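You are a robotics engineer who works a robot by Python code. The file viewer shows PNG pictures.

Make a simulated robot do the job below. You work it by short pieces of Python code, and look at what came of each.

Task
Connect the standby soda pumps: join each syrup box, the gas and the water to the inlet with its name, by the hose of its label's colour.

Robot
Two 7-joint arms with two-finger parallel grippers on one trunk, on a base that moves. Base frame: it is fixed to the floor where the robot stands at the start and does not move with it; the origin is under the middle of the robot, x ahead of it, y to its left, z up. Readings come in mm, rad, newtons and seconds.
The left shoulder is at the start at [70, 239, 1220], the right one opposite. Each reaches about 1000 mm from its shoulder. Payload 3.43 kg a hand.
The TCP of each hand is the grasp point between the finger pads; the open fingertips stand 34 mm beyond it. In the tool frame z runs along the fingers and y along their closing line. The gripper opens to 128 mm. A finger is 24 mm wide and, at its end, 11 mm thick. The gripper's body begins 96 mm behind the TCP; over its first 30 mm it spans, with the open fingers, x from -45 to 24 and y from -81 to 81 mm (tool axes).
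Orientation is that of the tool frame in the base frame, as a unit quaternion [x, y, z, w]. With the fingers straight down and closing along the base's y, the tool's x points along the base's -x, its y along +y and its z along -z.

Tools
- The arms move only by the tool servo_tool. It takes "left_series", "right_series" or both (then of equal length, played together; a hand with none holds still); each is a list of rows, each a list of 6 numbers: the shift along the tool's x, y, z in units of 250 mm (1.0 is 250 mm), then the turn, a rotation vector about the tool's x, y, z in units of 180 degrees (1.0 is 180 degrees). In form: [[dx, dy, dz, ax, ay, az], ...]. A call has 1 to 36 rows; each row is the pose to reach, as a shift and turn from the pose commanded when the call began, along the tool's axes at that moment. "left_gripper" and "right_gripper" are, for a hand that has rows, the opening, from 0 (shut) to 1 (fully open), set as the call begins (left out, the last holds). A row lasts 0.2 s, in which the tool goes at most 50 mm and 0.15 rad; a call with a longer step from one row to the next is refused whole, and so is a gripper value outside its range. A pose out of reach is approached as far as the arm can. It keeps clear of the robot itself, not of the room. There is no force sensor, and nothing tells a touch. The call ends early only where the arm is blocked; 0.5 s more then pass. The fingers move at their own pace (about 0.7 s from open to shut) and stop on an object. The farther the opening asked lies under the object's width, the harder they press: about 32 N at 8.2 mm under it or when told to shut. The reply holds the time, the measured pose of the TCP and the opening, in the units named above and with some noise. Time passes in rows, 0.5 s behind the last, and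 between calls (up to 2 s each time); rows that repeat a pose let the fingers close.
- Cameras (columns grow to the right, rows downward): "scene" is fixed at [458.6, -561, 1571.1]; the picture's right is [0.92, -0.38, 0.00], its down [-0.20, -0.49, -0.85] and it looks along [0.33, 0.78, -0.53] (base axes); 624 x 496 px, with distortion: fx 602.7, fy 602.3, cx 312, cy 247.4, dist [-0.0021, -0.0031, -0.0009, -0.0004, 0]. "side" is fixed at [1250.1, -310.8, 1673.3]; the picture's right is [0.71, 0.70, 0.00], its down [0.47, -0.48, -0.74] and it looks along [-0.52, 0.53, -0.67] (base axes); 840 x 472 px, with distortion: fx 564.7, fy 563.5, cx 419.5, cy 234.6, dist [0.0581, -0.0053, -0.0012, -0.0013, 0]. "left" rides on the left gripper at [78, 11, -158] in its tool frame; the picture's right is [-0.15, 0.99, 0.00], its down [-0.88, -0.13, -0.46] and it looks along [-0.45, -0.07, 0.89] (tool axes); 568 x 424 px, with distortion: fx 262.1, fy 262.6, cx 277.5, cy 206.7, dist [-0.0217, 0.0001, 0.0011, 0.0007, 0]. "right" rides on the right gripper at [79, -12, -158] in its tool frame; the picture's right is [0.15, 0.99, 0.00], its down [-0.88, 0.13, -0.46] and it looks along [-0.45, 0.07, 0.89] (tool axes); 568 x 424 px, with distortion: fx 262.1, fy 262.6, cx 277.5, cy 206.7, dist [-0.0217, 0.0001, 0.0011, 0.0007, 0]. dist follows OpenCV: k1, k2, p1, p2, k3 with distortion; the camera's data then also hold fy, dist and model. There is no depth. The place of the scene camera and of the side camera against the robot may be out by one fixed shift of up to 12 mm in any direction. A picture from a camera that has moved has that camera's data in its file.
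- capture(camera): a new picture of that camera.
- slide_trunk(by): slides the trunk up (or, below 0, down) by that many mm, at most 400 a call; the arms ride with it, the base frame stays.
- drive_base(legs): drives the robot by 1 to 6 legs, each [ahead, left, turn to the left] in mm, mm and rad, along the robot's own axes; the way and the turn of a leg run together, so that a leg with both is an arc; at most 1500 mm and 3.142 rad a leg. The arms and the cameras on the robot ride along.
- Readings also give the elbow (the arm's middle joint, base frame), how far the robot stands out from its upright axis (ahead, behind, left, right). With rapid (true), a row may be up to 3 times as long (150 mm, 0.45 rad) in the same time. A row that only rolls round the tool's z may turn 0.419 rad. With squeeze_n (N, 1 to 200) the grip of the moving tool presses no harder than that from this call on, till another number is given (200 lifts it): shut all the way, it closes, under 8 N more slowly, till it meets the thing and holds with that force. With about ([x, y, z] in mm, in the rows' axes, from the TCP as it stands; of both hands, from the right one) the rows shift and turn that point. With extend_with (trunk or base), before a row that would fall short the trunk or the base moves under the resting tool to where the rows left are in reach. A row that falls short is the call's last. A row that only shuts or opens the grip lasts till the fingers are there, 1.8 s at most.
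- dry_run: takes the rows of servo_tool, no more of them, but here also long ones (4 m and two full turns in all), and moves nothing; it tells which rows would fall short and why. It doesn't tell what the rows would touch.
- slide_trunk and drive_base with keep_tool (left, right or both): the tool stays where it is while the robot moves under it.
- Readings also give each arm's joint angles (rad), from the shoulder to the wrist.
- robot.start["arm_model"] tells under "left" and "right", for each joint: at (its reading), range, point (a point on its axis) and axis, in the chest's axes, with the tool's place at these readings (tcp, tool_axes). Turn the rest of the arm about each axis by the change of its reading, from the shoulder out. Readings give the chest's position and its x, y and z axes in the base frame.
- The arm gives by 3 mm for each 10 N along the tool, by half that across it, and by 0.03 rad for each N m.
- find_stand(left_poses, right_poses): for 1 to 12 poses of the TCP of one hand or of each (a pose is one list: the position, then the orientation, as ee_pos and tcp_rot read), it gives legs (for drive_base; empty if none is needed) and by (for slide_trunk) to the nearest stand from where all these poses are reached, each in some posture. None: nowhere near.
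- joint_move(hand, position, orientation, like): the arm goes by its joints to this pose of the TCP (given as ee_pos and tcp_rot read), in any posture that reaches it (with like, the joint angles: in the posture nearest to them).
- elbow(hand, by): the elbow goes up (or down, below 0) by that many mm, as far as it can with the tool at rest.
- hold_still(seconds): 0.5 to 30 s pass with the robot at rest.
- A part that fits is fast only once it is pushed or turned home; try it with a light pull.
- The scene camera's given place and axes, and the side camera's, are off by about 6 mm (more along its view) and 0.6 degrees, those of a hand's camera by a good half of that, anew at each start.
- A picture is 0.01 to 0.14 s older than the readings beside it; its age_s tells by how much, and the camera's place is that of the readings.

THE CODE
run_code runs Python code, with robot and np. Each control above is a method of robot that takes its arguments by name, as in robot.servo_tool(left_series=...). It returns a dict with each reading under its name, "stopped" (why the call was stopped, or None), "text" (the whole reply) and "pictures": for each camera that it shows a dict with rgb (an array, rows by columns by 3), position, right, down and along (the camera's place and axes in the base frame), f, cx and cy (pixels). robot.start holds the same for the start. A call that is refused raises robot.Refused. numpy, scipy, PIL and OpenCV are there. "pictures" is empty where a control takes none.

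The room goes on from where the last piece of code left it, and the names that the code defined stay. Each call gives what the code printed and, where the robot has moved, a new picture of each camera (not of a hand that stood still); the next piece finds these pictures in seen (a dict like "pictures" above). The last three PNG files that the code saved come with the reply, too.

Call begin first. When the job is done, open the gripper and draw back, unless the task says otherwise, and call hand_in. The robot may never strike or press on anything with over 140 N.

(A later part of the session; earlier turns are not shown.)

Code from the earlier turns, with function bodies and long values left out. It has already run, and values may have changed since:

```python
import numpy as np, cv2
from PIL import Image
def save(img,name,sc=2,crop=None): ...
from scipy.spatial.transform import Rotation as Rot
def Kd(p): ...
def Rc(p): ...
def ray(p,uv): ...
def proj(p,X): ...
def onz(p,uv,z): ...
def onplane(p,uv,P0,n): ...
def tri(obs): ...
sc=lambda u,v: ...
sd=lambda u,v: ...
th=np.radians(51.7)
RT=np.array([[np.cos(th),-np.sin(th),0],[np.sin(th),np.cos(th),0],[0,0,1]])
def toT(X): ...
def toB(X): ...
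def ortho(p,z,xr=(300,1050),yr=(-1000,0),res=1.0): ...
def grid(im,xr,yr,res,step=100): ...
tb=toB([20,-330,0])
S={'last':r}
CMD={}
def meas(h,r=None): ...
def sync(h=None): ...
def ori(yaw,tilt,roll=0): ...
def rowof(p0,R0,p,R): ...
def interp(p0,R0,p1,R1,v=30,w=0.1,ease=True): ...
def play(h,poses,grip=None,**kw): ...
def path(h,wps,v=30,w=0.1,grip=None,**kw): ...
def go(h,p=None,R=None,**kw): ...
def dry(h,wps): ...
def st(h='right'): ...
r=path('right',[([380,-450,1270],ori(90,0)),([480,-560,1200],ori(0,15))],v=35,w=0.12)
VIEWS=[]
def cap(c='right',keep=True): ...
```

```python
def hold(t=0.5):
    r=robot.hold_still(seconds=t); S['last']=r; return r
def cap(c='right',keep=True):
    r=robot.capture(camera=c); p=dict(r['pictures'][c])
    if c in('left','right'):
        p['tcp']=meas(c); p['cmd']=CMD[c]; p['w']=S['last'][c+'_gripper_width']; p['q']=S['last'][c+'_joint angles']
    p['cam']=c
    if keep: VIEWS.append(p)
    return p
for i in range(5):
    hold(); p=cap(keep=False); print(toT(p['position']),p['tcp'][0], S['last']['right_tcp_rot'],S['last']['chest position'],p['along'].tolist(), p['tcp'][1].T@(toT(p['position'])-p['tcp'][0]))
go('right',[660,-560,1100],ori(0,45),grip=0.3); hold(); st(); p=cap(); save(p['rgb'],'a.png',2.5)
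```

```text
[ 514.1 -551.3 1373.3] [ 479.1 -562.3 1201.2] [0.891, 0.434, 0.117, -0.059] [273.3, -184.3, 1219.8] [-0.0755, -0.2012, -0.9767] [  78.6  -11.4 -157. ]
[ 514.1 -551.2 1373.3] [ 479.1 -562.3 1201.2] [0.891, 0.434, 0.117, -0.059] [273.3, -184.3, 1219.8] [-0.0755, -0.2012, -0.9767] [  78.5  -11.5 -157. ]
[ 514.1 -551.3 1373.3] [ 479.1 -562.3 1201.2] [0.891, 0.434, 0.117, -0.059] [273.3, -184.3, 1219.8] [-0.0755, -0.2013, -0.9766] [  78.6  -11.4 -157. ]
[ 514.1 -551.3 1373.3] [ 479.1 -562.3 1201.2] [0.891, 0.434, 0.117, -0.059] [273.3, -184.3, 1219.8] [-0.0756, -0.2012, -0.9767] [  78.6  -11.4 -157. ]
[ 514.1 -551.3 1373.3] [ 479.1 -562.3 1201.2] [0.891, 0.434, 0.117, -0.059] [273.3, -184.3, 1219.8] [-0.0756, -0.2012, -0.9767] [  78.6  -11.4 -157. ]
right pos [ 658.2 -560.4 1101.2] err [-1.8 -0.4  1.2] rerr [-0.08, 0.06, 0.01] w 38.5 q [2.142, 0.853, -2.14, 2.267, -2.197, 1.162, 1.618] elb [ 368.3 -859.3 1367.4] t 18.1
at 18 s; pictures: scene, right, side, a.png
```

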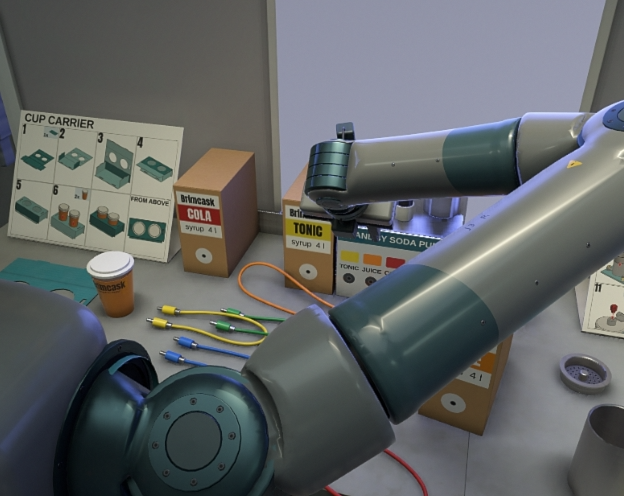

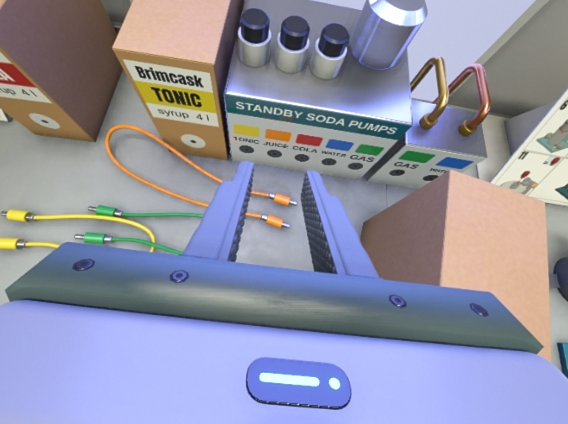

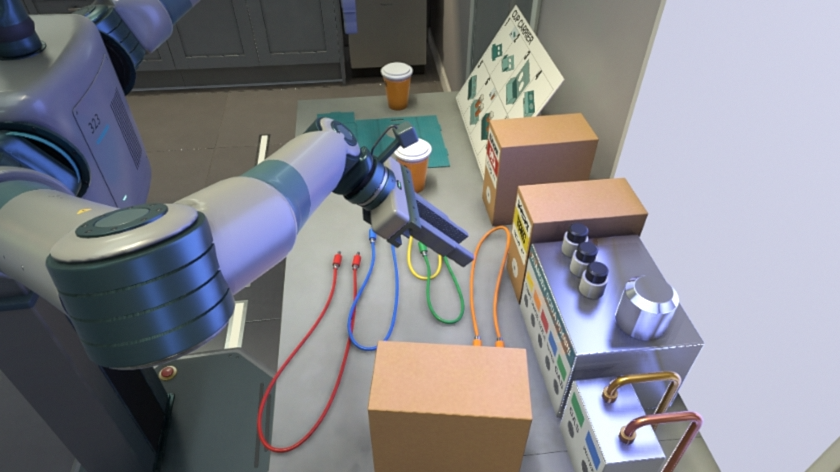

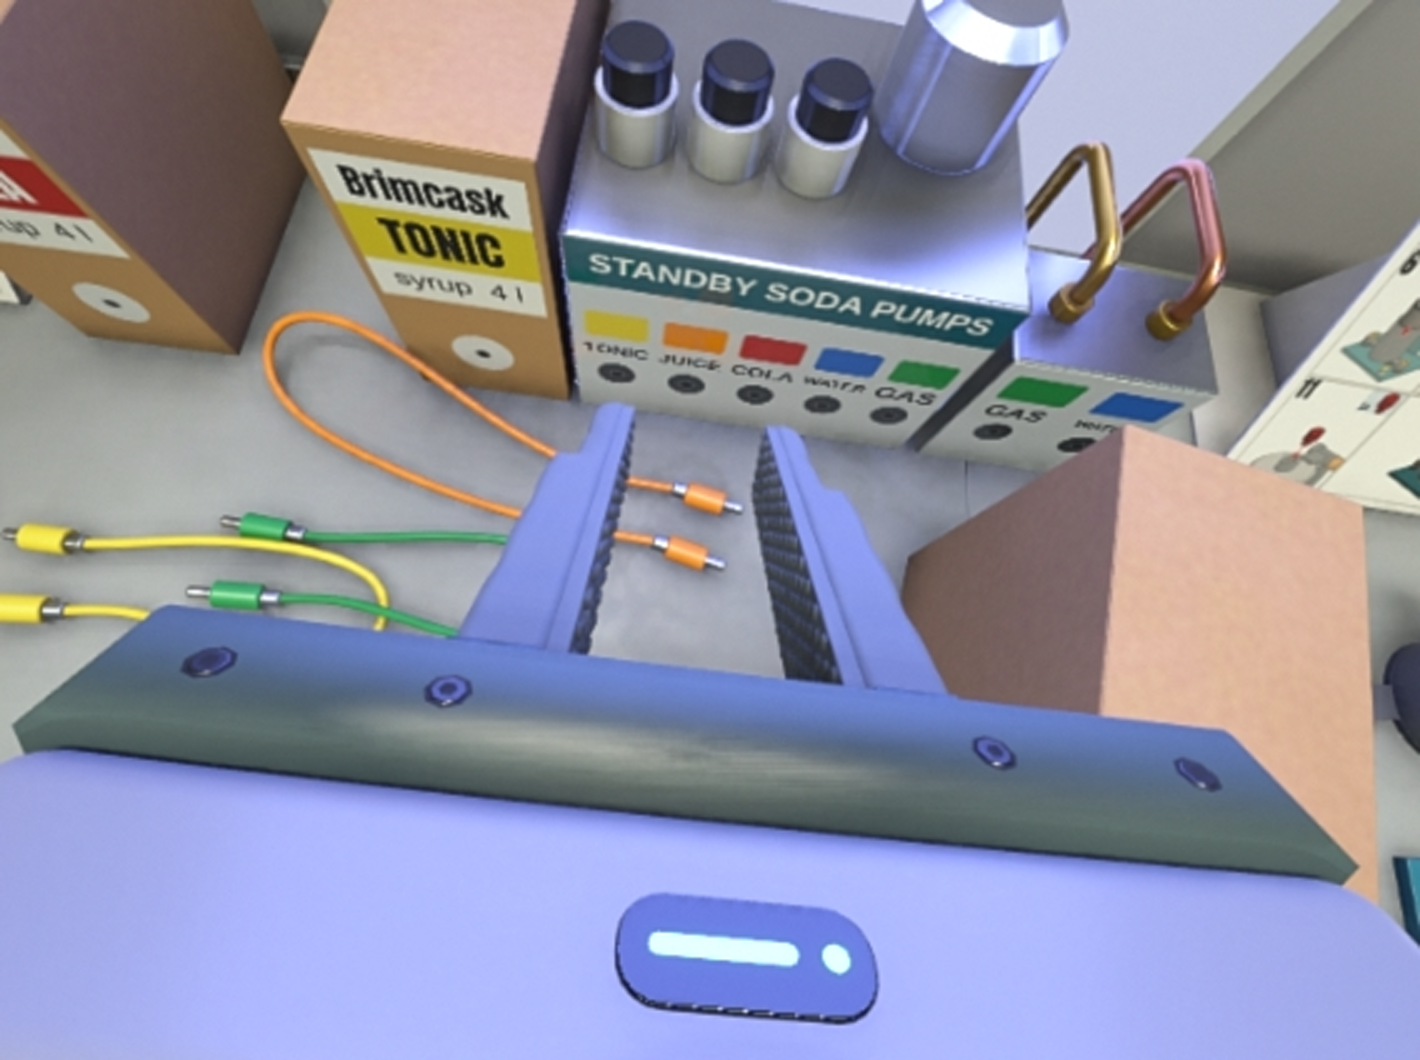

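```python
def boxpts(x,y,z,s=6):
    ax=[np.linspace(a,b,max(2,int(np.ceil((b-a)/s))+1)) for a,b in (x,y,z)]
    G=np.stack(np.meshgrid(*ax,indexing='ij'),-1)
    m=np.zeros(G.shape[:3],bool); m[[0,-1]]=1; m[:,[0,-1]]=1; m[:,:,[0,-1]]=1
    return G[m]
def gmodel(h,w):
    d={}
    f=[]
    for s_ in(1,-1):
        for z,t in(((0,34),11),((-50,0),19),((-96,-50),25)):
            y=sorted([s_*w/2,s_*(w/2+t)]); f.append(boxpts((-12,12),y,z))
    d['finger']=np.vstack(f)
    d['body']=np.vstack([boxpts((-45,24),(-81,81),(-126,-96),10),boxpts((-45,32),(-72,72),(-175,-126),10)])
    yc=-12 if h=='right' else 11
    d['cam']=boxpts((58,108),(yc-26,yc+26),(-200,-145),10)
    a=np.linspace(0,2*np.pi,20)
    d['wrist']=np.array([[48*np.cos(t),48*np.sin(t),z] for t in a for z in np.arange(-175,-291,-12)])
    return d
OBS={'cola':([910,-200,940],[102,51,104],0),'tonic':([913,-428,940],[102,51,104],0),'pump':([908,-603,918],[97,117,83],0),
'pumptop':([880,-560,1030],[22,65,32],0),'tank':([905,-678,1040],[38,38,45],0),'supply':([855,-795,896],[44,63,60],0),'pipes':([925,-795,985],[75,40,35],0),
'juice':([624.5,-759,940],[101,51,103],-10.3),'table':([690,-500,817],[330,1500,20],0),'cup':([648,-85,897],[45,45,62],0),'wall':([1070,-500,1200],[50,2000,1000],0),
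'sign':([900,60,990],[90,165,155],0),'sign2':([900,-1130,990],[90,175,155],0),'canister':([470,-945,905],[45,45,70],0)}
def sdf(P,o):
    c,hs,yaw=o; Q=(P-np.array(c))@Rot.from_euler('z',yaw,degrees=True).as_matrix()
    q=np.abs(Q)-hs
    return np.linalg.norm(np.maximum(q,0),axis=1)+np.minimum(q.max(1),0)
def clear(h,poses,w=30,top=4):
    g=gmodel(h,w); res={}
    for p,R in poses:
        for k,P in g.items():
            W=P@R.T+np.array(p,float)
            for n,o in OBS.items():
                d=sdf(W,o).min(); res[(k,n)]=min(res.get((k,n),1e9),d)
    return [(k[0]+'-'+k[1],round(float(d),1)) for k,d in sorted(res.items(),key=lambda x:x[1])[:top]]
def chk(h,wps,w=30,start=None):
    p0,R0=start or CMD[h]; poses=[]
    for p,R in wps:
        p=np.array(p,float); poses+=interp(p0,R0,p,R,20,0.1,False); p0,R0=p,R
    return clear(h,poses,w)
wps=[([700,-560,980],ori(0,50)),([725,-560,935],ori(0,60)),([700,-480,1000],ori(-30,45)),([700,-500,1000],ori(30,45)),([700,-300,1020],ori(0,45)),([690,-260,990],ori(20,55)),([680,-500,1130],ori(0,35)),([790,-770,1130],ori(0,25))]
print(chk('right',wps,40)); print(dry('right',wps))
```

```text
[('finger-pump', 50.6), ('body-juice', 55.3), ('finger-juice', 59.7), ('finger-tank', 59.8)]
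right hand would fall short: row 2 (row 2: joint 5 at its end (1 is at the shoulder); short by 17.0 mm and 0.052 rad; another posture of the arm reaches the last pose; with extend_with the robot looks for a place from which the rows are in reach)
at 18 s; pictures: scene, side
```

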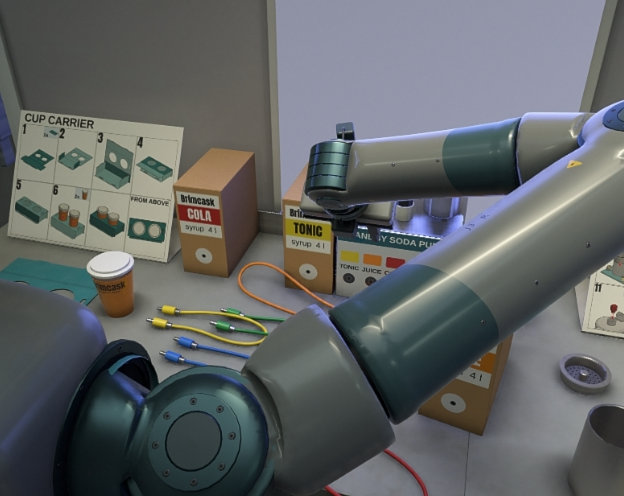

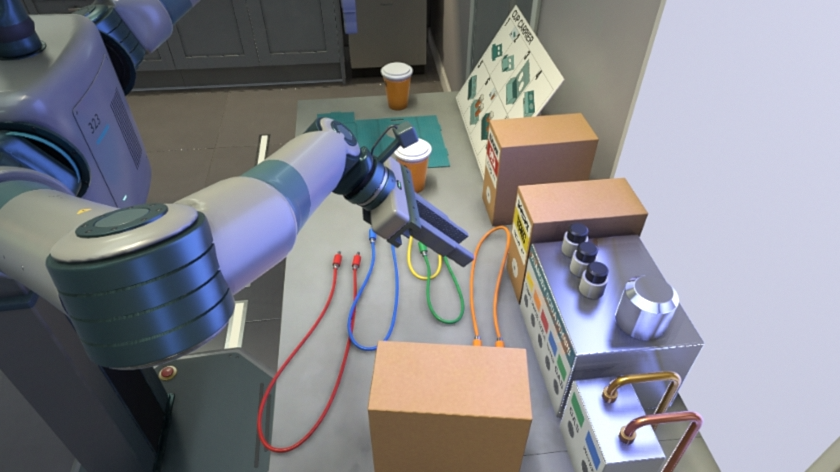

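```python
wps=[([720,-560,1000],ori(0,45)),([750,-570,930],ori(0,42)),([720,-480,1000],ori(-25,40)),([710,-500,1000],ori(30,45)),([720,-300,1020],ori(0,45)),([720,-240,990],ori(20,45)),([680,-500,1130],ori(0,35)),([790,-770,1130],ori(0,25))]
print(chk('right',wps,40)); d=dry('right',wps); print(d)
if d.startswith('every'):
    for p,R in wps:
        go('right',p,R); hold(); st(); c=cap(); print('   cam in tool',c['tcp'][1].T@(toT(c['position'])-c['tcp'][0]))
def mosaic(ims,name,cols=2,sc=1.5,crop=None):
    o=[]
    for im in ims:
        if crop: im=im[crop[1]:crop[3],crop[0]:crop[2]]
        o.append(cv2.resize(im,None,fx=sc,fy=sc,interpolation=cv2.INTER_CUBIC))
    while len(o)%cols: o.append(np.zeros_like(o[0]))
    Image.fromarray(np.vstack([np.hstack(o[i:i+cols]) for i in range(0,len(o),cols)])).save(name)
mosaic([v['rgb'] for v in VIEWS[1:]],'a.png',2,1.4,(0,0,568,280))
```

```text
[('finger-pump', 29.3), ('finger-tonic', 43.4), ('finger-cola', 47.4), ('body-juice', 56.6)]
every row is in reach
right pos [ 719.3 -561.5 1001.6] err [-0.7 -1.5  1.6] rerr [-0.15, 0.15, -0.08] w 38.5 q [1.909, 0.78, -2.18, 2.073, -2.416, 1.042, 1.672] elb [ 417.6 -840.2 1309.9] t 20.5
   cam in tool [  76.   -11.9 -157.1]
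right pos [ 747.3 -570.8  930.1] err [-2.7 -0.8  0.1] rerr [-0.15, -0.11, -0.17] w 38.5 q [1.728, 0.761, -2.131, 1.909, -2.463, 0.963, 1.611] elb [ 434.5 -832.1 1258.9] t 22.6
   cam in tool [  78.   -11.  -157.9]
right pos [ 719.2 -482.5  998.9] err [-0.8 -2.5 -1.1] rerr [-0.09, -0.11, 0.0] w 38.5 q [1.794, 0.475, -1.997, 1.906, -2.162, 1.456, 2.005] elb [ 489.3 -725.5 1304.4] t 25.2
   cam in tool [  78.4  -10.5 -159. ]
right pos [ 707.9 -502.8 1001. ] err [-2.1 -2.8  1. ] rerr [0.04, 0.09, -0.18] w 38.5 q [1.881, 0.834, -2.152, 2.03, -2.307, 0.642, 1.143] elb [ 404.4 -858.4 1299.1] t 28.9
   cam in tool [  79.2  -11.4 -158. ]
right pos [ 719.3 -300.4 1021.8] err [-0.7 -0.4  1.8] rerr [0.08, 0.15, 0.02] w 38.5 q [1.77, 0.229, -1.915, 1.836, -2.269, 1.342, 1.822] elb [ 515.  -621.6 1297.9] t 31.9
   cam in tool [  77.1  -11.1 -158.7]
right pos [ 717.  -241.6  991.1] err [-3.  -1.6  1.1] rerr [-0.16, 0.23, -0.12] w 38.5 q [1.726, 0.213, -1.943, 1.791, -2.346, 1.072, 1.593] elb [ 522.  -615.6 1282.1] t 35.1
   cam in tool [  78.2  -11.  -157.2]
right pos [ 679.  -502.4 1129.6] err [-1.  -2.4 -0.4] rerr [0.01, -0.02, -0.13] w 38.5 q [2.065, 0.709, -1.93, 2.063, -1.873, 1.25, 1.445] elb [ 412.  -813.8 1377.5] t 38.7
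   cam in tool [  77.7  -10.9 -158.8]
right pos [ 788.4 -771.  1130.4] err [-1.6 -1.   0.4] rerr [0.09, 0.04, 0.08] w 38.5 q [1.993, 0.934, -1.932, 1.386, -1.52, 1.206, 0.469] elb [ 366.  -883.5 1330.5] t 43.1
   cam in tool [  79.2   -9.8 -158.6]
at 43 s; pictures: scene, right, side, a.png
```

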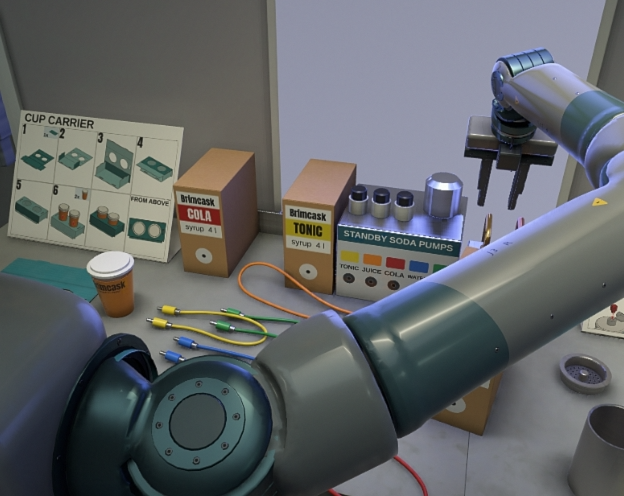

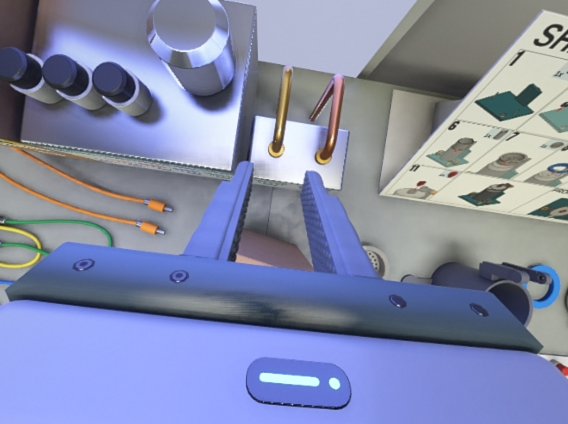

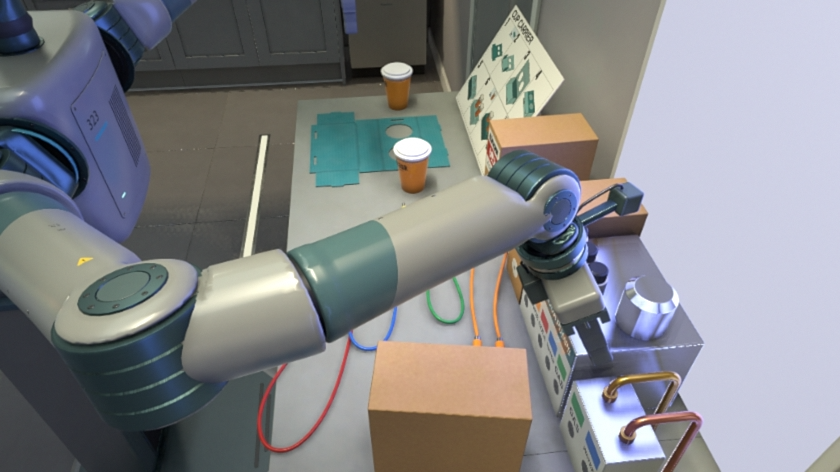

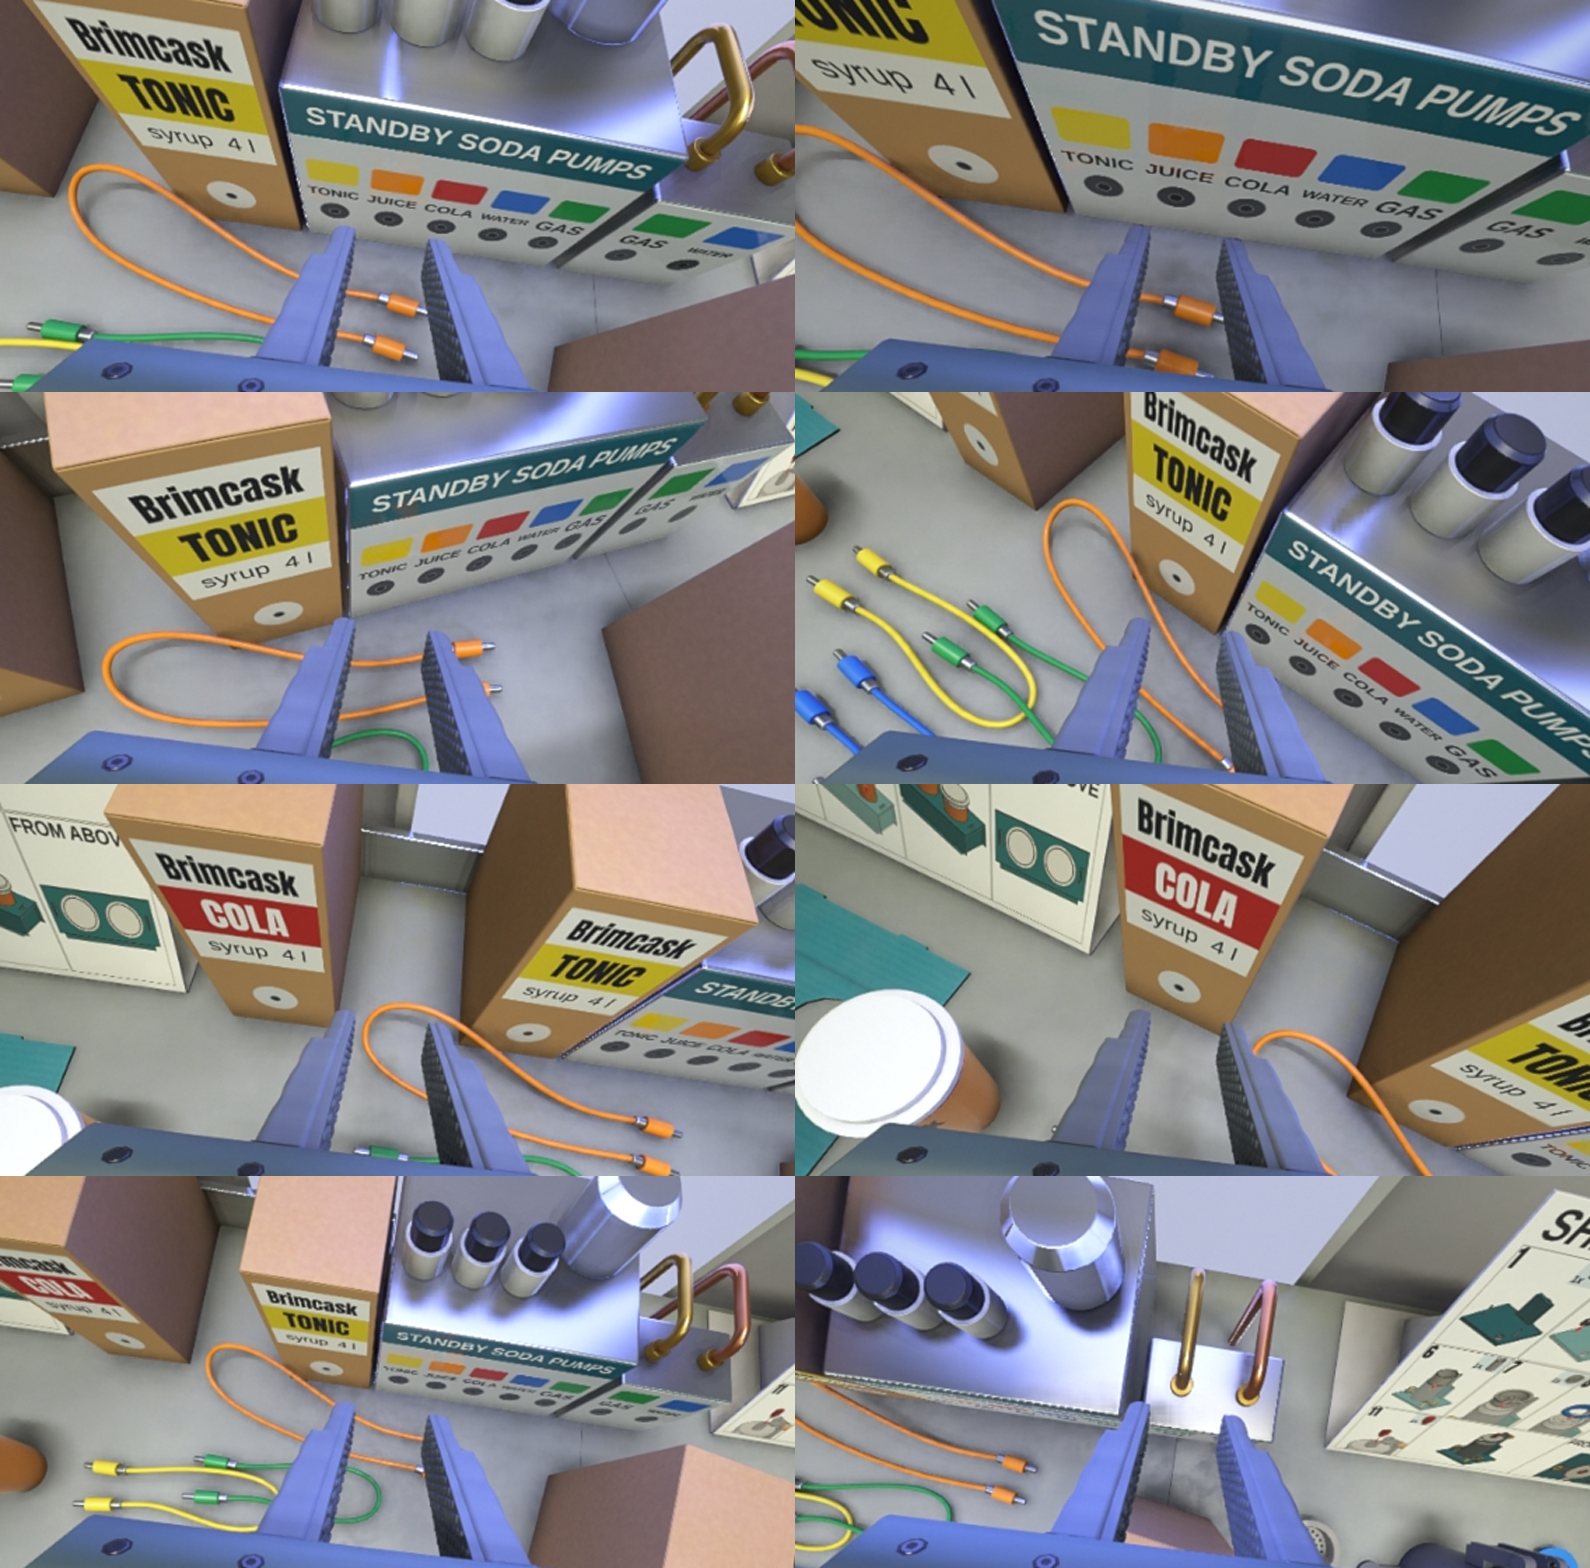

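```python
def camT(p): return toT(p['position']), RT.T@Rc(p).T   # position, columns right/down/along in table frame
for c in VIEWS:
    pc,Rcm=c['cmd']; o,Rr=camT(c)
    print(Rcm.T@(o-pc), np.degrees(Rot.from_matrix(Rcm.T@Rr).as_rotvec()).round(2).tolist(), np.degrees(Rot.from_matrix(c['tcp'][1].T@Rr).as_rotvec()).round(2).tolist())
def rect(p,C,e1,e2,w,h,res=0.25):
    a=(np.arange(int(w/res))+.5)*res-w/2; b=(np.arange(int(h/res))+.5)*res-h/2
    A,B=np.meshgrid(a,b)
    P=toB((np.array(C,float)+A[...,None]*np.array(e1,float)+B[...,None]*np.array(e2,float)).reshape(-1,3))
    uv=proj(p,P).reshape(A.shape+(2,)).astype(np.float32)
    c=((P-p['position'])@Rc(p).T)
    bad=((c[:,2]<1)|(np.hypot(c[:,0],c[:,1])>1.6*c[:,2])).reshape(A.shape)
    im=cv2.remap(p['rgb'],uv[...,0],uv[...,1],cv2.INTER_CUBIC); im[bad]=0
    return im
ims=[rect(v,[812,-510,900],[0,-1,0],[0,0,-1],720,110,0.5) for v in VIEWS[:8]]
Image.fromarray(np.vstack(ims)).save('a.png')
save(VIEWS[2]['rgb'],'b.png',6,(190,90,440,290))
```

```text
[  77.7   -9.7 -160.2] [-22.51, -19.31, 79.97] [-22.42, -19.3, 80.03]
[  77.   -10.9 -158.5] [-22.66, -19.24, 79.98] [-22.42, -19.24, 80.03]
[  75.8  -10.8 -159.9] [-22.32, -19.17, 79.96] [-22.22, -19.41, 79.87]
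[  77.6   -8.  -158.2] [-22.14, -19.09, 79.9] [-22.22, -19.22, 79.89]
[  77.8  -10.  -160.9] [-22.46, -19.38, 80.04] [-22.38, -19.33, 79.86]
[  78.2  -10.4 -160.3] [-22.49, -19.4, 79.91] [-22.45, -19.21, 79.91]
[  77.3  -10.9 -160. ] [-22.68, -19.34, 79.87] [-22.38, -19.2, 79.85]
[  76.6   -8.5 -159. ] [-22.41, -19.33, 79.93] [-22.38, -19.37, 79.81]
[  78.    -8.6 -159.6] [-22.39, -19.33, 79.97] [-22.46, -19.23, 80.04]
at 43 s; pictures: a.png, b.png
```

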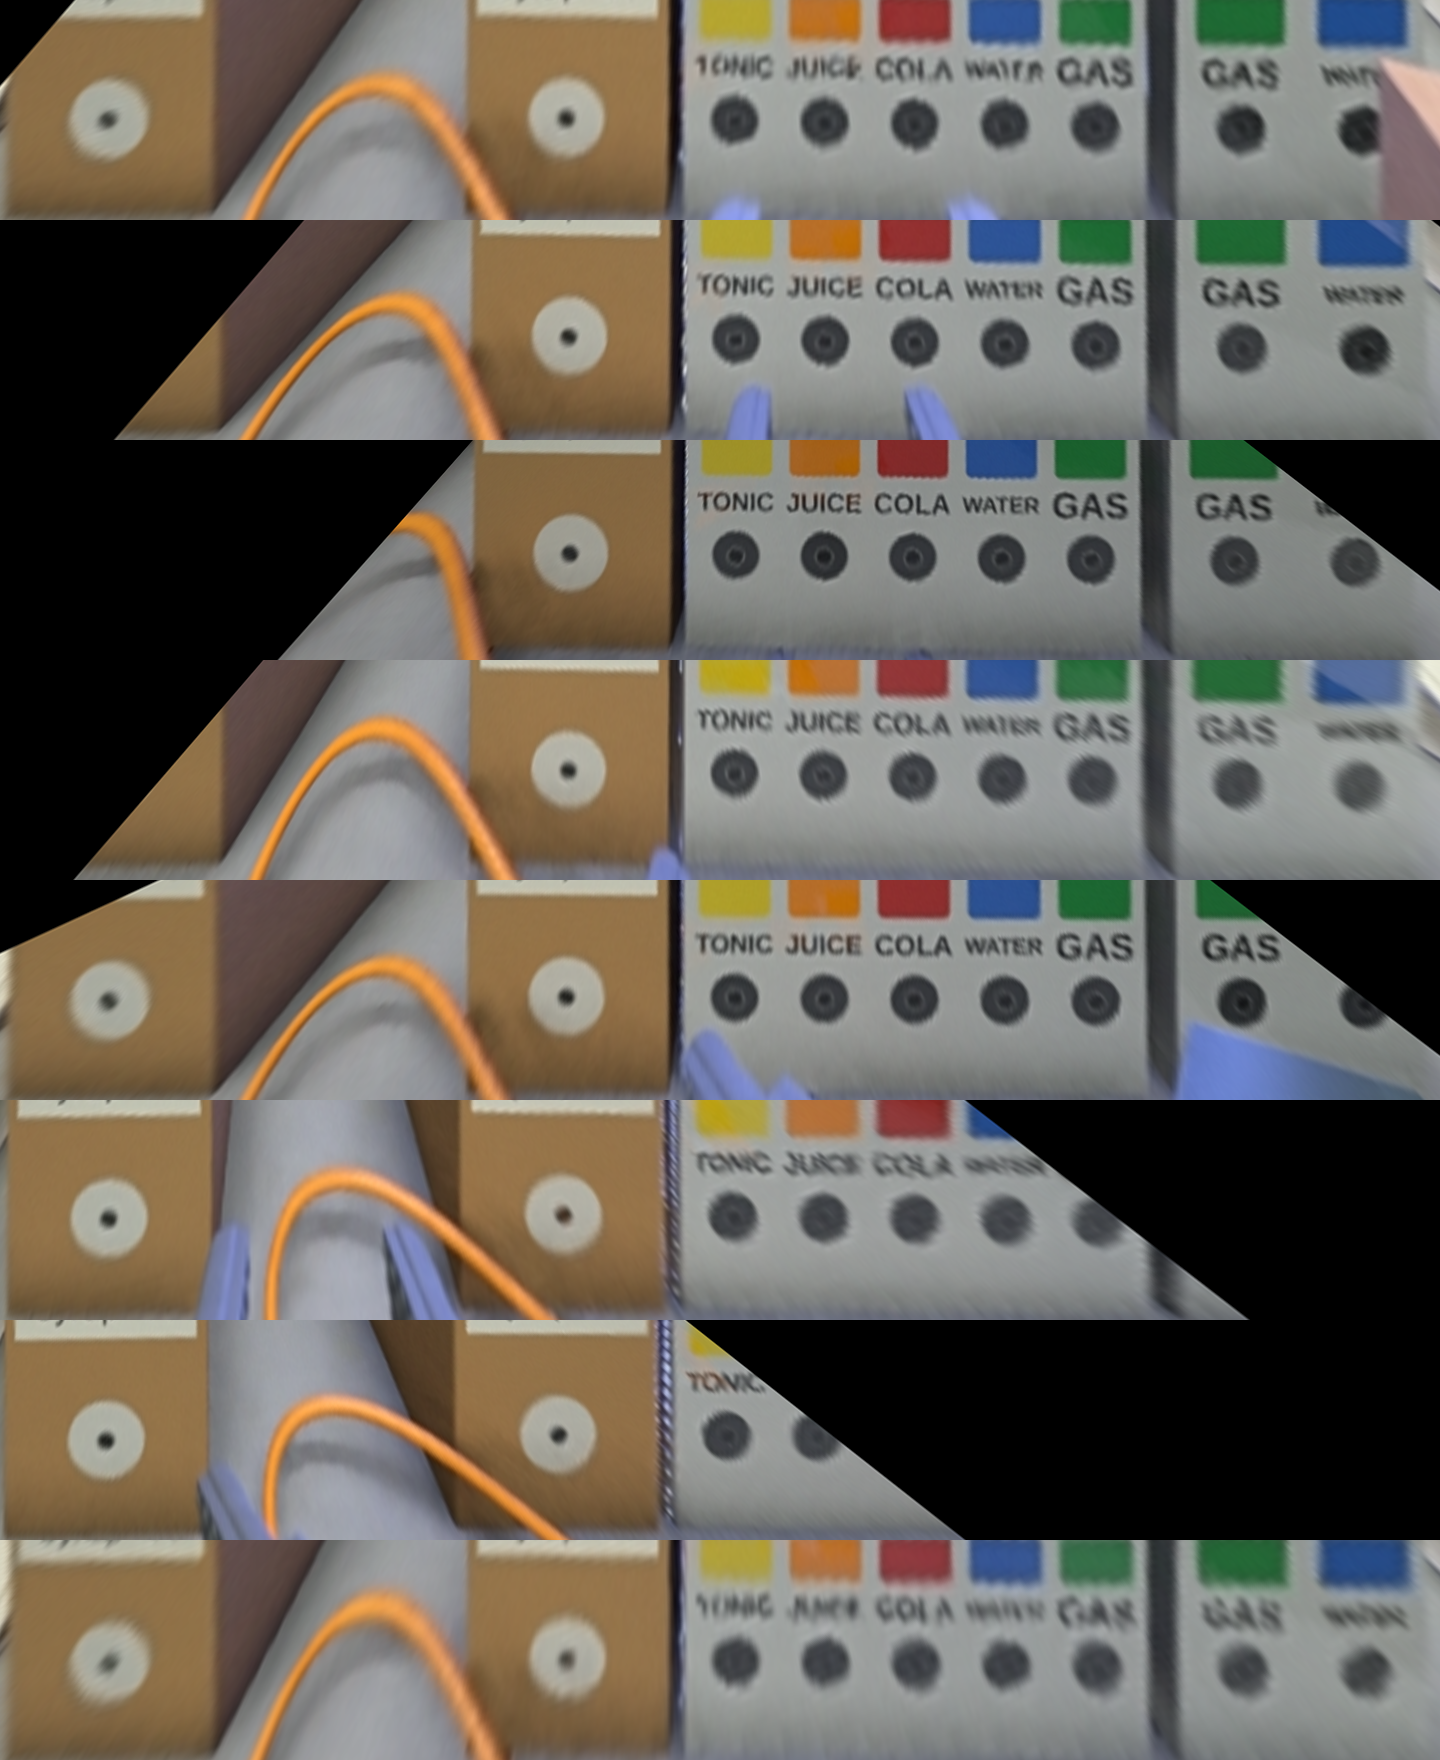

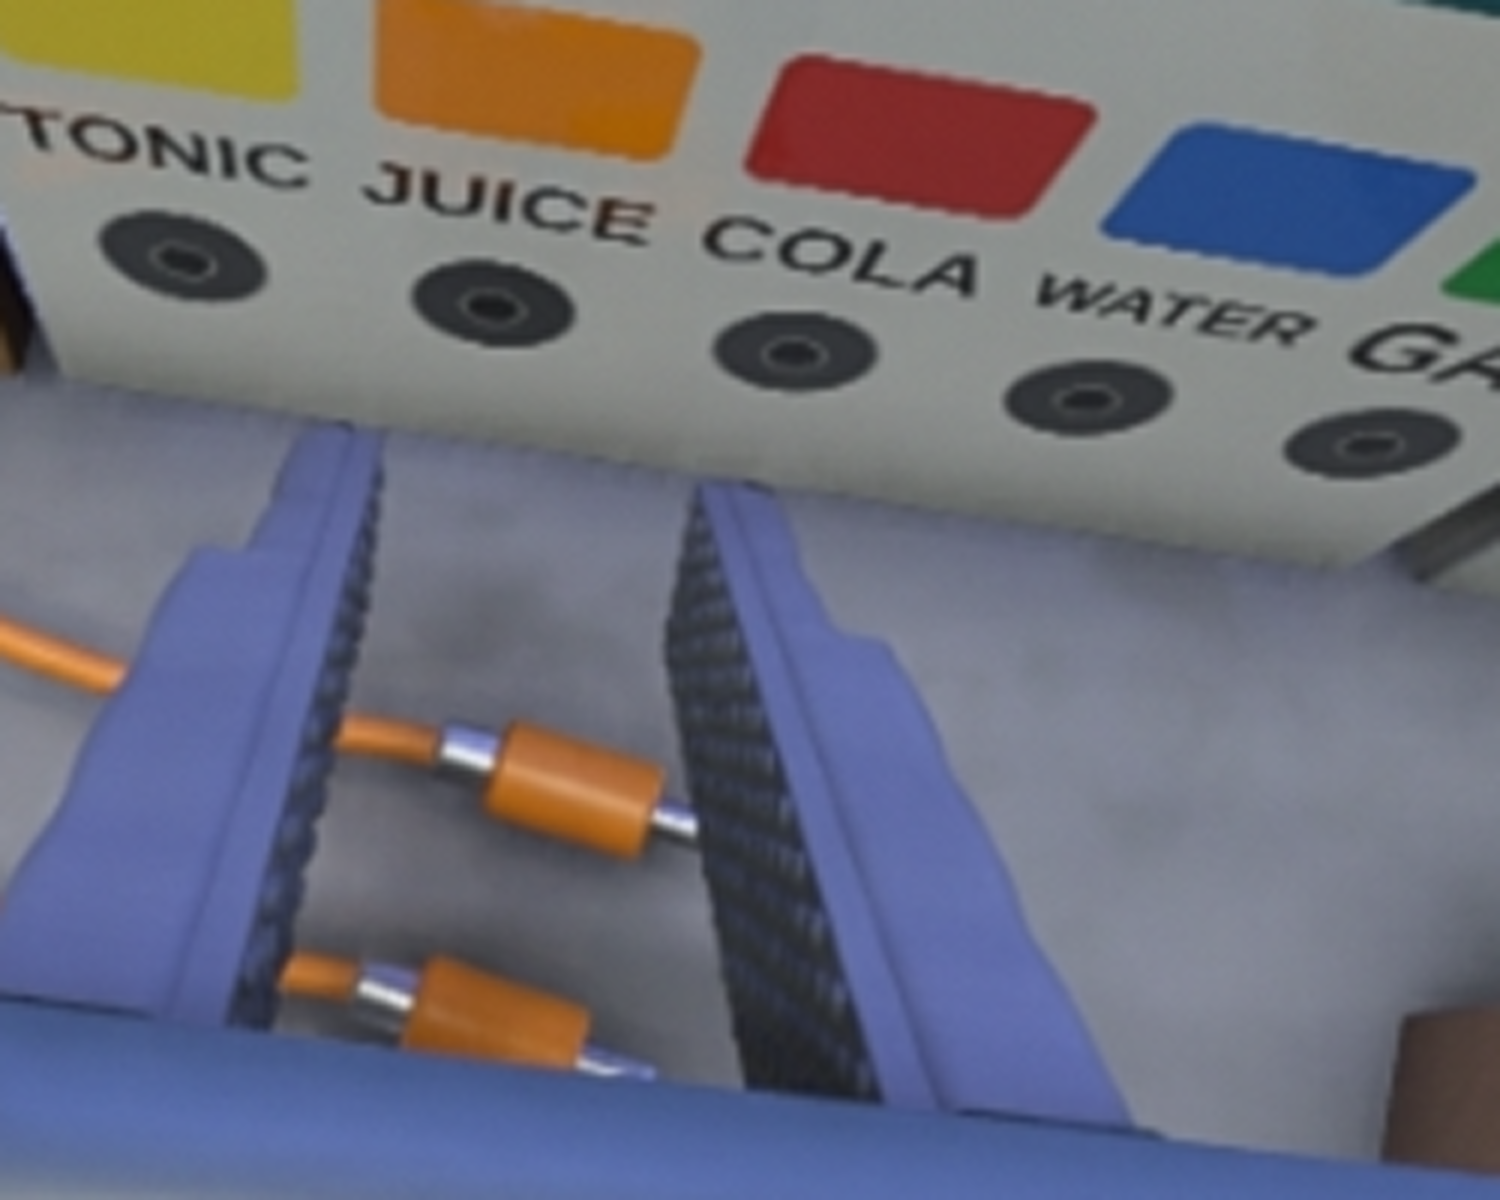

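```python
SOCK0={'cola':(-204.5,896-0),'tonic':(-434,896),'iT':(-517.5,894),'iJ':(-562,894),'iC':(-607,894),'iW':(-652,893),'iG':(-697,893),'oG':(-770,891),'oW':(-832,890)}
FEAT={}
for k,(y,z) in SOCK0.items():
    FEAT[k]=dict(P=np.array([812.,y,z]),kind='white' if k in('cola','tonic') else 'dark',sz=(60,60) if k in('cola','tonic') else (40,40))
for k in['iT','iJ','iC','iW','iG','oG','oW']:
    y,z=SOCK0[k]; FEAT['L'+k]=dict(P=np.array([812.,y,z+52]),kind='color',sz=(60,44))
FEAT['Lcola']=dict(P=np.array([812.,-204.5,997]),kind='color',sz=(110,60));FEAT['Ltonic']=dict(P=np.array([812.,-434,997]),kind='color',sz=(110,60))
def detect(p,f,e1=(0,-1,0),e2=(0,0,-1),res=0.25,dbg=False):
    w,h=f['sz']; im=rect(p,f['P'],e1,e2,w,h,res); H,W=im.shape[:2]
    lab=cv2.cvtColor(cv2.GaussianBlur(im,(0,0),1.5).astype(np.float32)/255,cv2.COLOR_RGB2Lab)
    yy,xx=np.mgrid[:H,:W]; rr=np.hypot(xx-W/2+.5,yy-H/2+.5)*res
    if (im[rr<min(w,h)*0.35].sum(1)==0).any(): return None
    if f['kind']=='dark':
        g=lab[...,0]; fg=np.median(g[(rr>4)&(rr<8)]); bg=np.median(g[(rr>15)&(rr<19)]); m=g<(fg+bg)/2; A0=np.pi*12**2
    elif f['kind']=='white':
        g=im[...,2].astype(np.float32); g=cv2.GaussianBlur(g,(0,0),1.5); fg=np.median(g[(rr>7)&(rr<12)]); bg=np.median(g[(rr>24)&(rr<29)]); m=g>(fg+bg)/2; A0=np.pi*18.5**2
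    else:
        c=np.median(im[rr<10].astype(float),0) if f['sz'][0]<100 else np.median(im[(abs(yy-H/2)*res<8)&(abs(abs(xx-W/2)*res-37)<3)].astype(float),0)
        cl=cv2.cvtColor((c/255).astype(np.float32).reshape(1,1,3),cv2.COLOR_RGB2Lab).ravel()
        d=np.linalg.norm(lab[...,1:]-cl[1:],axis=-1); m=d<np.linalg.norm(cl[1:])*(0.5 if f['sz'][0]<100 else 0.35); A0=None
    cs,_=cv2.findContours(m.astype(np.uint8),cv2.RETR_EXTERNAL,cv2.CHAIN_APPROX_NONE)
    cs=[c for c in cs if cv2.pointPolygonTest(cv2.convexHull(c),(W/2,H/2),False)>0]
    if not cs: return None
    c=max(cs,key=cv2.contourArea); hull=cv2.convexHull(c); x,y,bw,bh=cv2.boundingRect(c)
    if x<=0 or y<=0 or x+bw>=W or y+bh>=H: return None
    M=cv2.moments(hull); A=M['m00']*res**2
    if A0 and not(0.8<A/A0<1.2): return None
    if cv2.contourArea(c)/M['m00']<0.9: return None
    a=(M['m10']/M['m00']+.5)*res-w/2; b=(M['m01']/M['m00']+.5)*res-h/2
    P=f['P']+a*np.array(e1)+b*np.array(e2)
    return proj(p,toB(P)),P,A
OB=[]
for i,v in enumerate(VIEWS[:8]):
    s_=''
    for k,f in FEAT.items():
        d=detect(v,f)
        if d is not None: OB.append((i,k,d[0],d[2])); s_+=f'{k}({d[1][1]:.1f},{d[1][2]:.1f},{d[2]:.0f}) '
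    print(i,s_)
```

```text
0 cola(-204.5,895.5,1181) tonic(-433.4,896.6,1128) iT(-517.3,895.0,430) iJ(-562.3,894.0,441) iC(-607.4,893.0,447) iW(-652.3,892.9,436) iG(-697.8,891.5,445) oG(-770.6,890.4,435) oW(-830.6,889.5,394) LiT(-517.8,947.0,850) LiJ(-562.6,946.2,828) LiC(-607.1,945.8,783) LiW(-652.4,945.3,799) LiG(-697.8,944.7,863) LoG(-770.2,945.6,1143) LoW(-830.9,944.7,1079) Ltonic(-434.1,995.6,3345) 
1 tonic(-434.9,897.4,1115) iT(-518.0,895.5,439) iJ(-562.7,894.6,447) iC(-607.5,893.8,445) iW(-652.5,893.2,444) iG(-697.9,892.2,445) oG(-771.0,890.9,458) oW(-832.6,889.8,449) LiT(-518.4,947.5,831) LiJ(-562.8,946.7,823) LiC(-607.3,946.3,792) LiW(-652.4,945.6,813) LiG(-697.6,945.0,846) LoG(-770.4,945.9,1177) LoW(-831.3,944.9,1097) Ltonic(-435.6,995.5,3282) 
2 tonic(-435.5,898.8,1097) iT(-518.0,897.5,427) iJ(-562.2,897.0,434) iC(-606.4,896.4,432) iW(-650.9,895.7,439) iG(-695.5,895.2,443) oG(-767.3,894.5,447) oW(-827.5,893.8,444) LiT(-518.4,948.9,818) LiJ(-562.5,948.4,798) LiC(-606.4,948.1,792) LiW(-650.7,947.7,806) LiG(-695.3,947.3,824) 
3 tonic(-434.5,900.7,1094) iT(-517.3,898.5,425) iJ(-561.7,897.3,432) iC(-606.4,896.6,431) iW(-651.1,895.5,435) iG(-696.2,894.7,442) oG(-768.9,893.0,442) oW(-829.8,891.6,444) LiT(-517.6,949.6,799) LiJ(-561.3,949.0,821) LiC(-606.3,948.2,765) LiW(-651.0,947.4,802) LiG(-696.1,946.7,850) LoG(-768.6,947.3,1136) LoW(-828.8,945.8,1109) Ltonic(-435.0,997.5,3236) 
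4 cola(-205.1,894.8,1172) tonic(-433.5,897.3,1121) iT(-517.3,896.1,439) iJ(-562.3,895.6,444) iC(-607.3,895.2,446) iW(-652.4,894.8,452) iG(-697.9,894.4,454) oG(-771.0,893.8,449) LiT(-517.4,948.3,845) LiJ(-562.1,947.8,831) LiC(-606.9,947.8,802) LiW(-652.0,947.4,822) LiG(-697.3,947.2,849) Ltonic(-433.5,995.9,3327) 
5 cola(-204.6,896.1,1148) tonic(-431.7,898.2,1141) iT(-516.5,896.7,447) iJ(-562.0,896.0,443) iC(-607.3,895.6,444) iW(-653.1,894.9,452) LiT(-515.5,948.7,869) LiJ(-561.1,948.5,800) LiC(-606.6,948.2,803) Lcola(-204.9,995.5,3251) Ltonic(-431.0,996.8,3339) 
6 cola(-203.2,895.2,1145) tonic(-429.1,898.2,1122) iT(-513.3,897.2,437) Lcola(-202.8,993.9,3254) 
7 cola(-205.0,893.9,1189) tonic(-434.0,896.5,1152) iT(-518.0,894.3,424) iJ(-562.8,893.9,426) iC(-608.2,892.6,449) iW(-653.1,892.5,418) iG(-698.8,891.2,467) oG(-772.0,889.5,462) oW(-833.4,888.8,433) LiT(-518.1,947.7,885) LiJ(-562.8,947.2,835) LiC(-607.6,945.8,782) LiW(-652.8,945.2,803) LiG(-698.1,944.8,868) LoG(-771.4,945.5,1141) LoW(-832.1,944.3,1076) Lcola(-207.6,993.9,3105) Ltonic(-434.1,995.9,3304)
at 43 s; pictures: none, as the robot has not moved
```

```python
HUE={'red':(0,10),'orange':(13,6),'yellow':(27,6),'green':(70,14),'blue':(109,7)}
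def cmask(im,col,smin=110,vmin=50):
    hsv=cv2.cvtColor(im,cv2.COLOR_RGB2HSV).astype(int); h0,dh=HUE[col]
    if col=='red': h0,dh=178,7
    d=np.abs((hsv[...,0]-h0+90)%180-90)
    return (d<=dh)&(hsv[...,1]>smin)&(hsv[...,2]>vmin)
PL0={'r1':('red',465,-331),'r2':('red',504,-338),'b1':('blue',542,-262),'b2':('blue',584,-267),'y1':('yellow',620,-195),'y2':('yellow',664,-190),'g1':('green',644,-313),'g2':('green',689,-317),'o1':('orange',714,-578),'o2':('orange',753,-586)}
ims=[]
for i in (0,1,3,4,5,7,8):
    ims.append(rect(VIEWS[i],[630,-400,858],[0,-1,0],[-1,0,0],520,400,1.0))
mosaic(ims,'a.png',3,1.0)
```

```text
at 43 s; pictures: a.png
```

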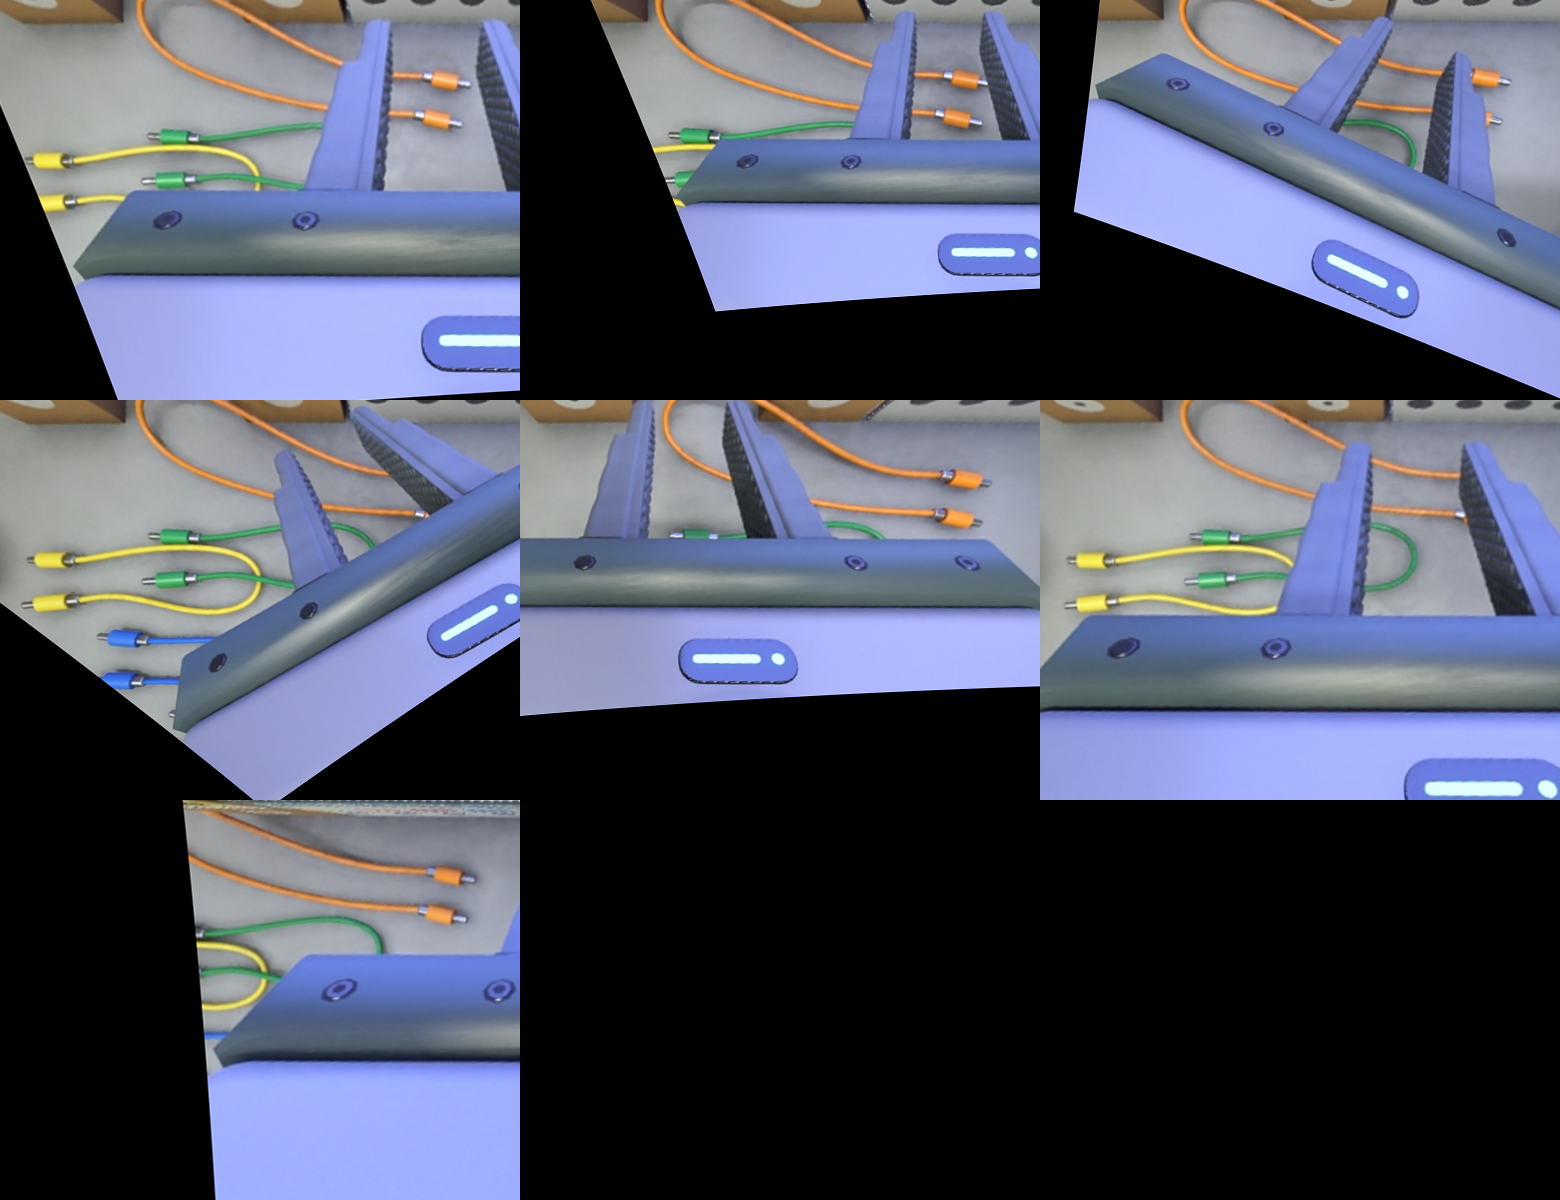

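```python
wps=[([640,-480,1130],ori(30,30)),([600,-350,1030],ori(60,30)),([600,-330,1000],ori(90,30)),([520,-400,950],ori(90,30)),([660,-380,950],ori(90,30)),([640,-270,940],ori(90,25))]
print(chk('right',wps,40)); d=dry('right',wps); print(d)
if d.startswith('every'):
    for p,R in wps:
        go('right',p,R); hold(); st(); c=cap()
    mosaic([v['rgb'] for v in VIEWS[9:]],'a.png',2,1.4,(0,0,568,280))
```

```text
[('finger-juice', 57.0), ('finger-tank', 64.6), ('finger-table', 67.1), ('body-tonic', 70.0)]
every row is in reach
right pos [ 639.8 -481.3 1131.8] err [-0.2 -1.3  1.8] rerr [-0.02, 0.1, 0.0] w 38.5 q [2.056, 0.813, -1.874, 2.087, -1.639, 1.08, 0.826] elb [ 389.4 -848.1 1364.9] t 47.0
right pos [ 598.8 -351.3 1029.6] err [-1.2 -1.3 -0.4] rerr [-0.02, 0.16, -0.06] w 38.5 q [1.838, 0.611, -1.876, 2.075, -1.705, 0.864, 0.517] elb [ 458.9 -773.8 1311.7] t 50.3
right pos [ 599.3 -332.4 1001.1] err [-0.7 -2.4  1.1] rerr [-0.12, -0.2, 0.06] w 38.5 q [1.71, 0.578, -1.805, 1.881, -1.347, 0.881, -0.332] elb [ 477.7 -761.2 1267.4] t 53.1
right pos [ 518.6 -402.2  948.6] err [-1.4 -2.2 -1.4] rerr [-0.02, -0.16, 0.07] w 38.5 q [1.679, 0.775, -1.918, 2.164, -1.559, 0.787, -0.211] elb [ 432.5 -835.2 1248.2] t 55.6
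right pos [ 657.8 -382.3  950.2] err [-2.2 -2.3  0.2] rerr [-0.2, 0.01, 0.12] w 38.5 q [1.609, 0.616, -1.806, 1.682, -1.267, 0.902, -0.614] elb [ 471.2 -778.6 1228.6] t 58.1
right pos [ 639.  -270.5  939.4] err [-1.  -0.5 -0.6] rerr [0.08, 0.23, 0.22] w 38.5 q [1.641, 0.36, -1.861, 1.637, -1.368, 0.885, -0.358] elb [ 513.1 -673.9 1242.6] t 60.4
at 60 s; pictures: scene, right, side, a.png
```

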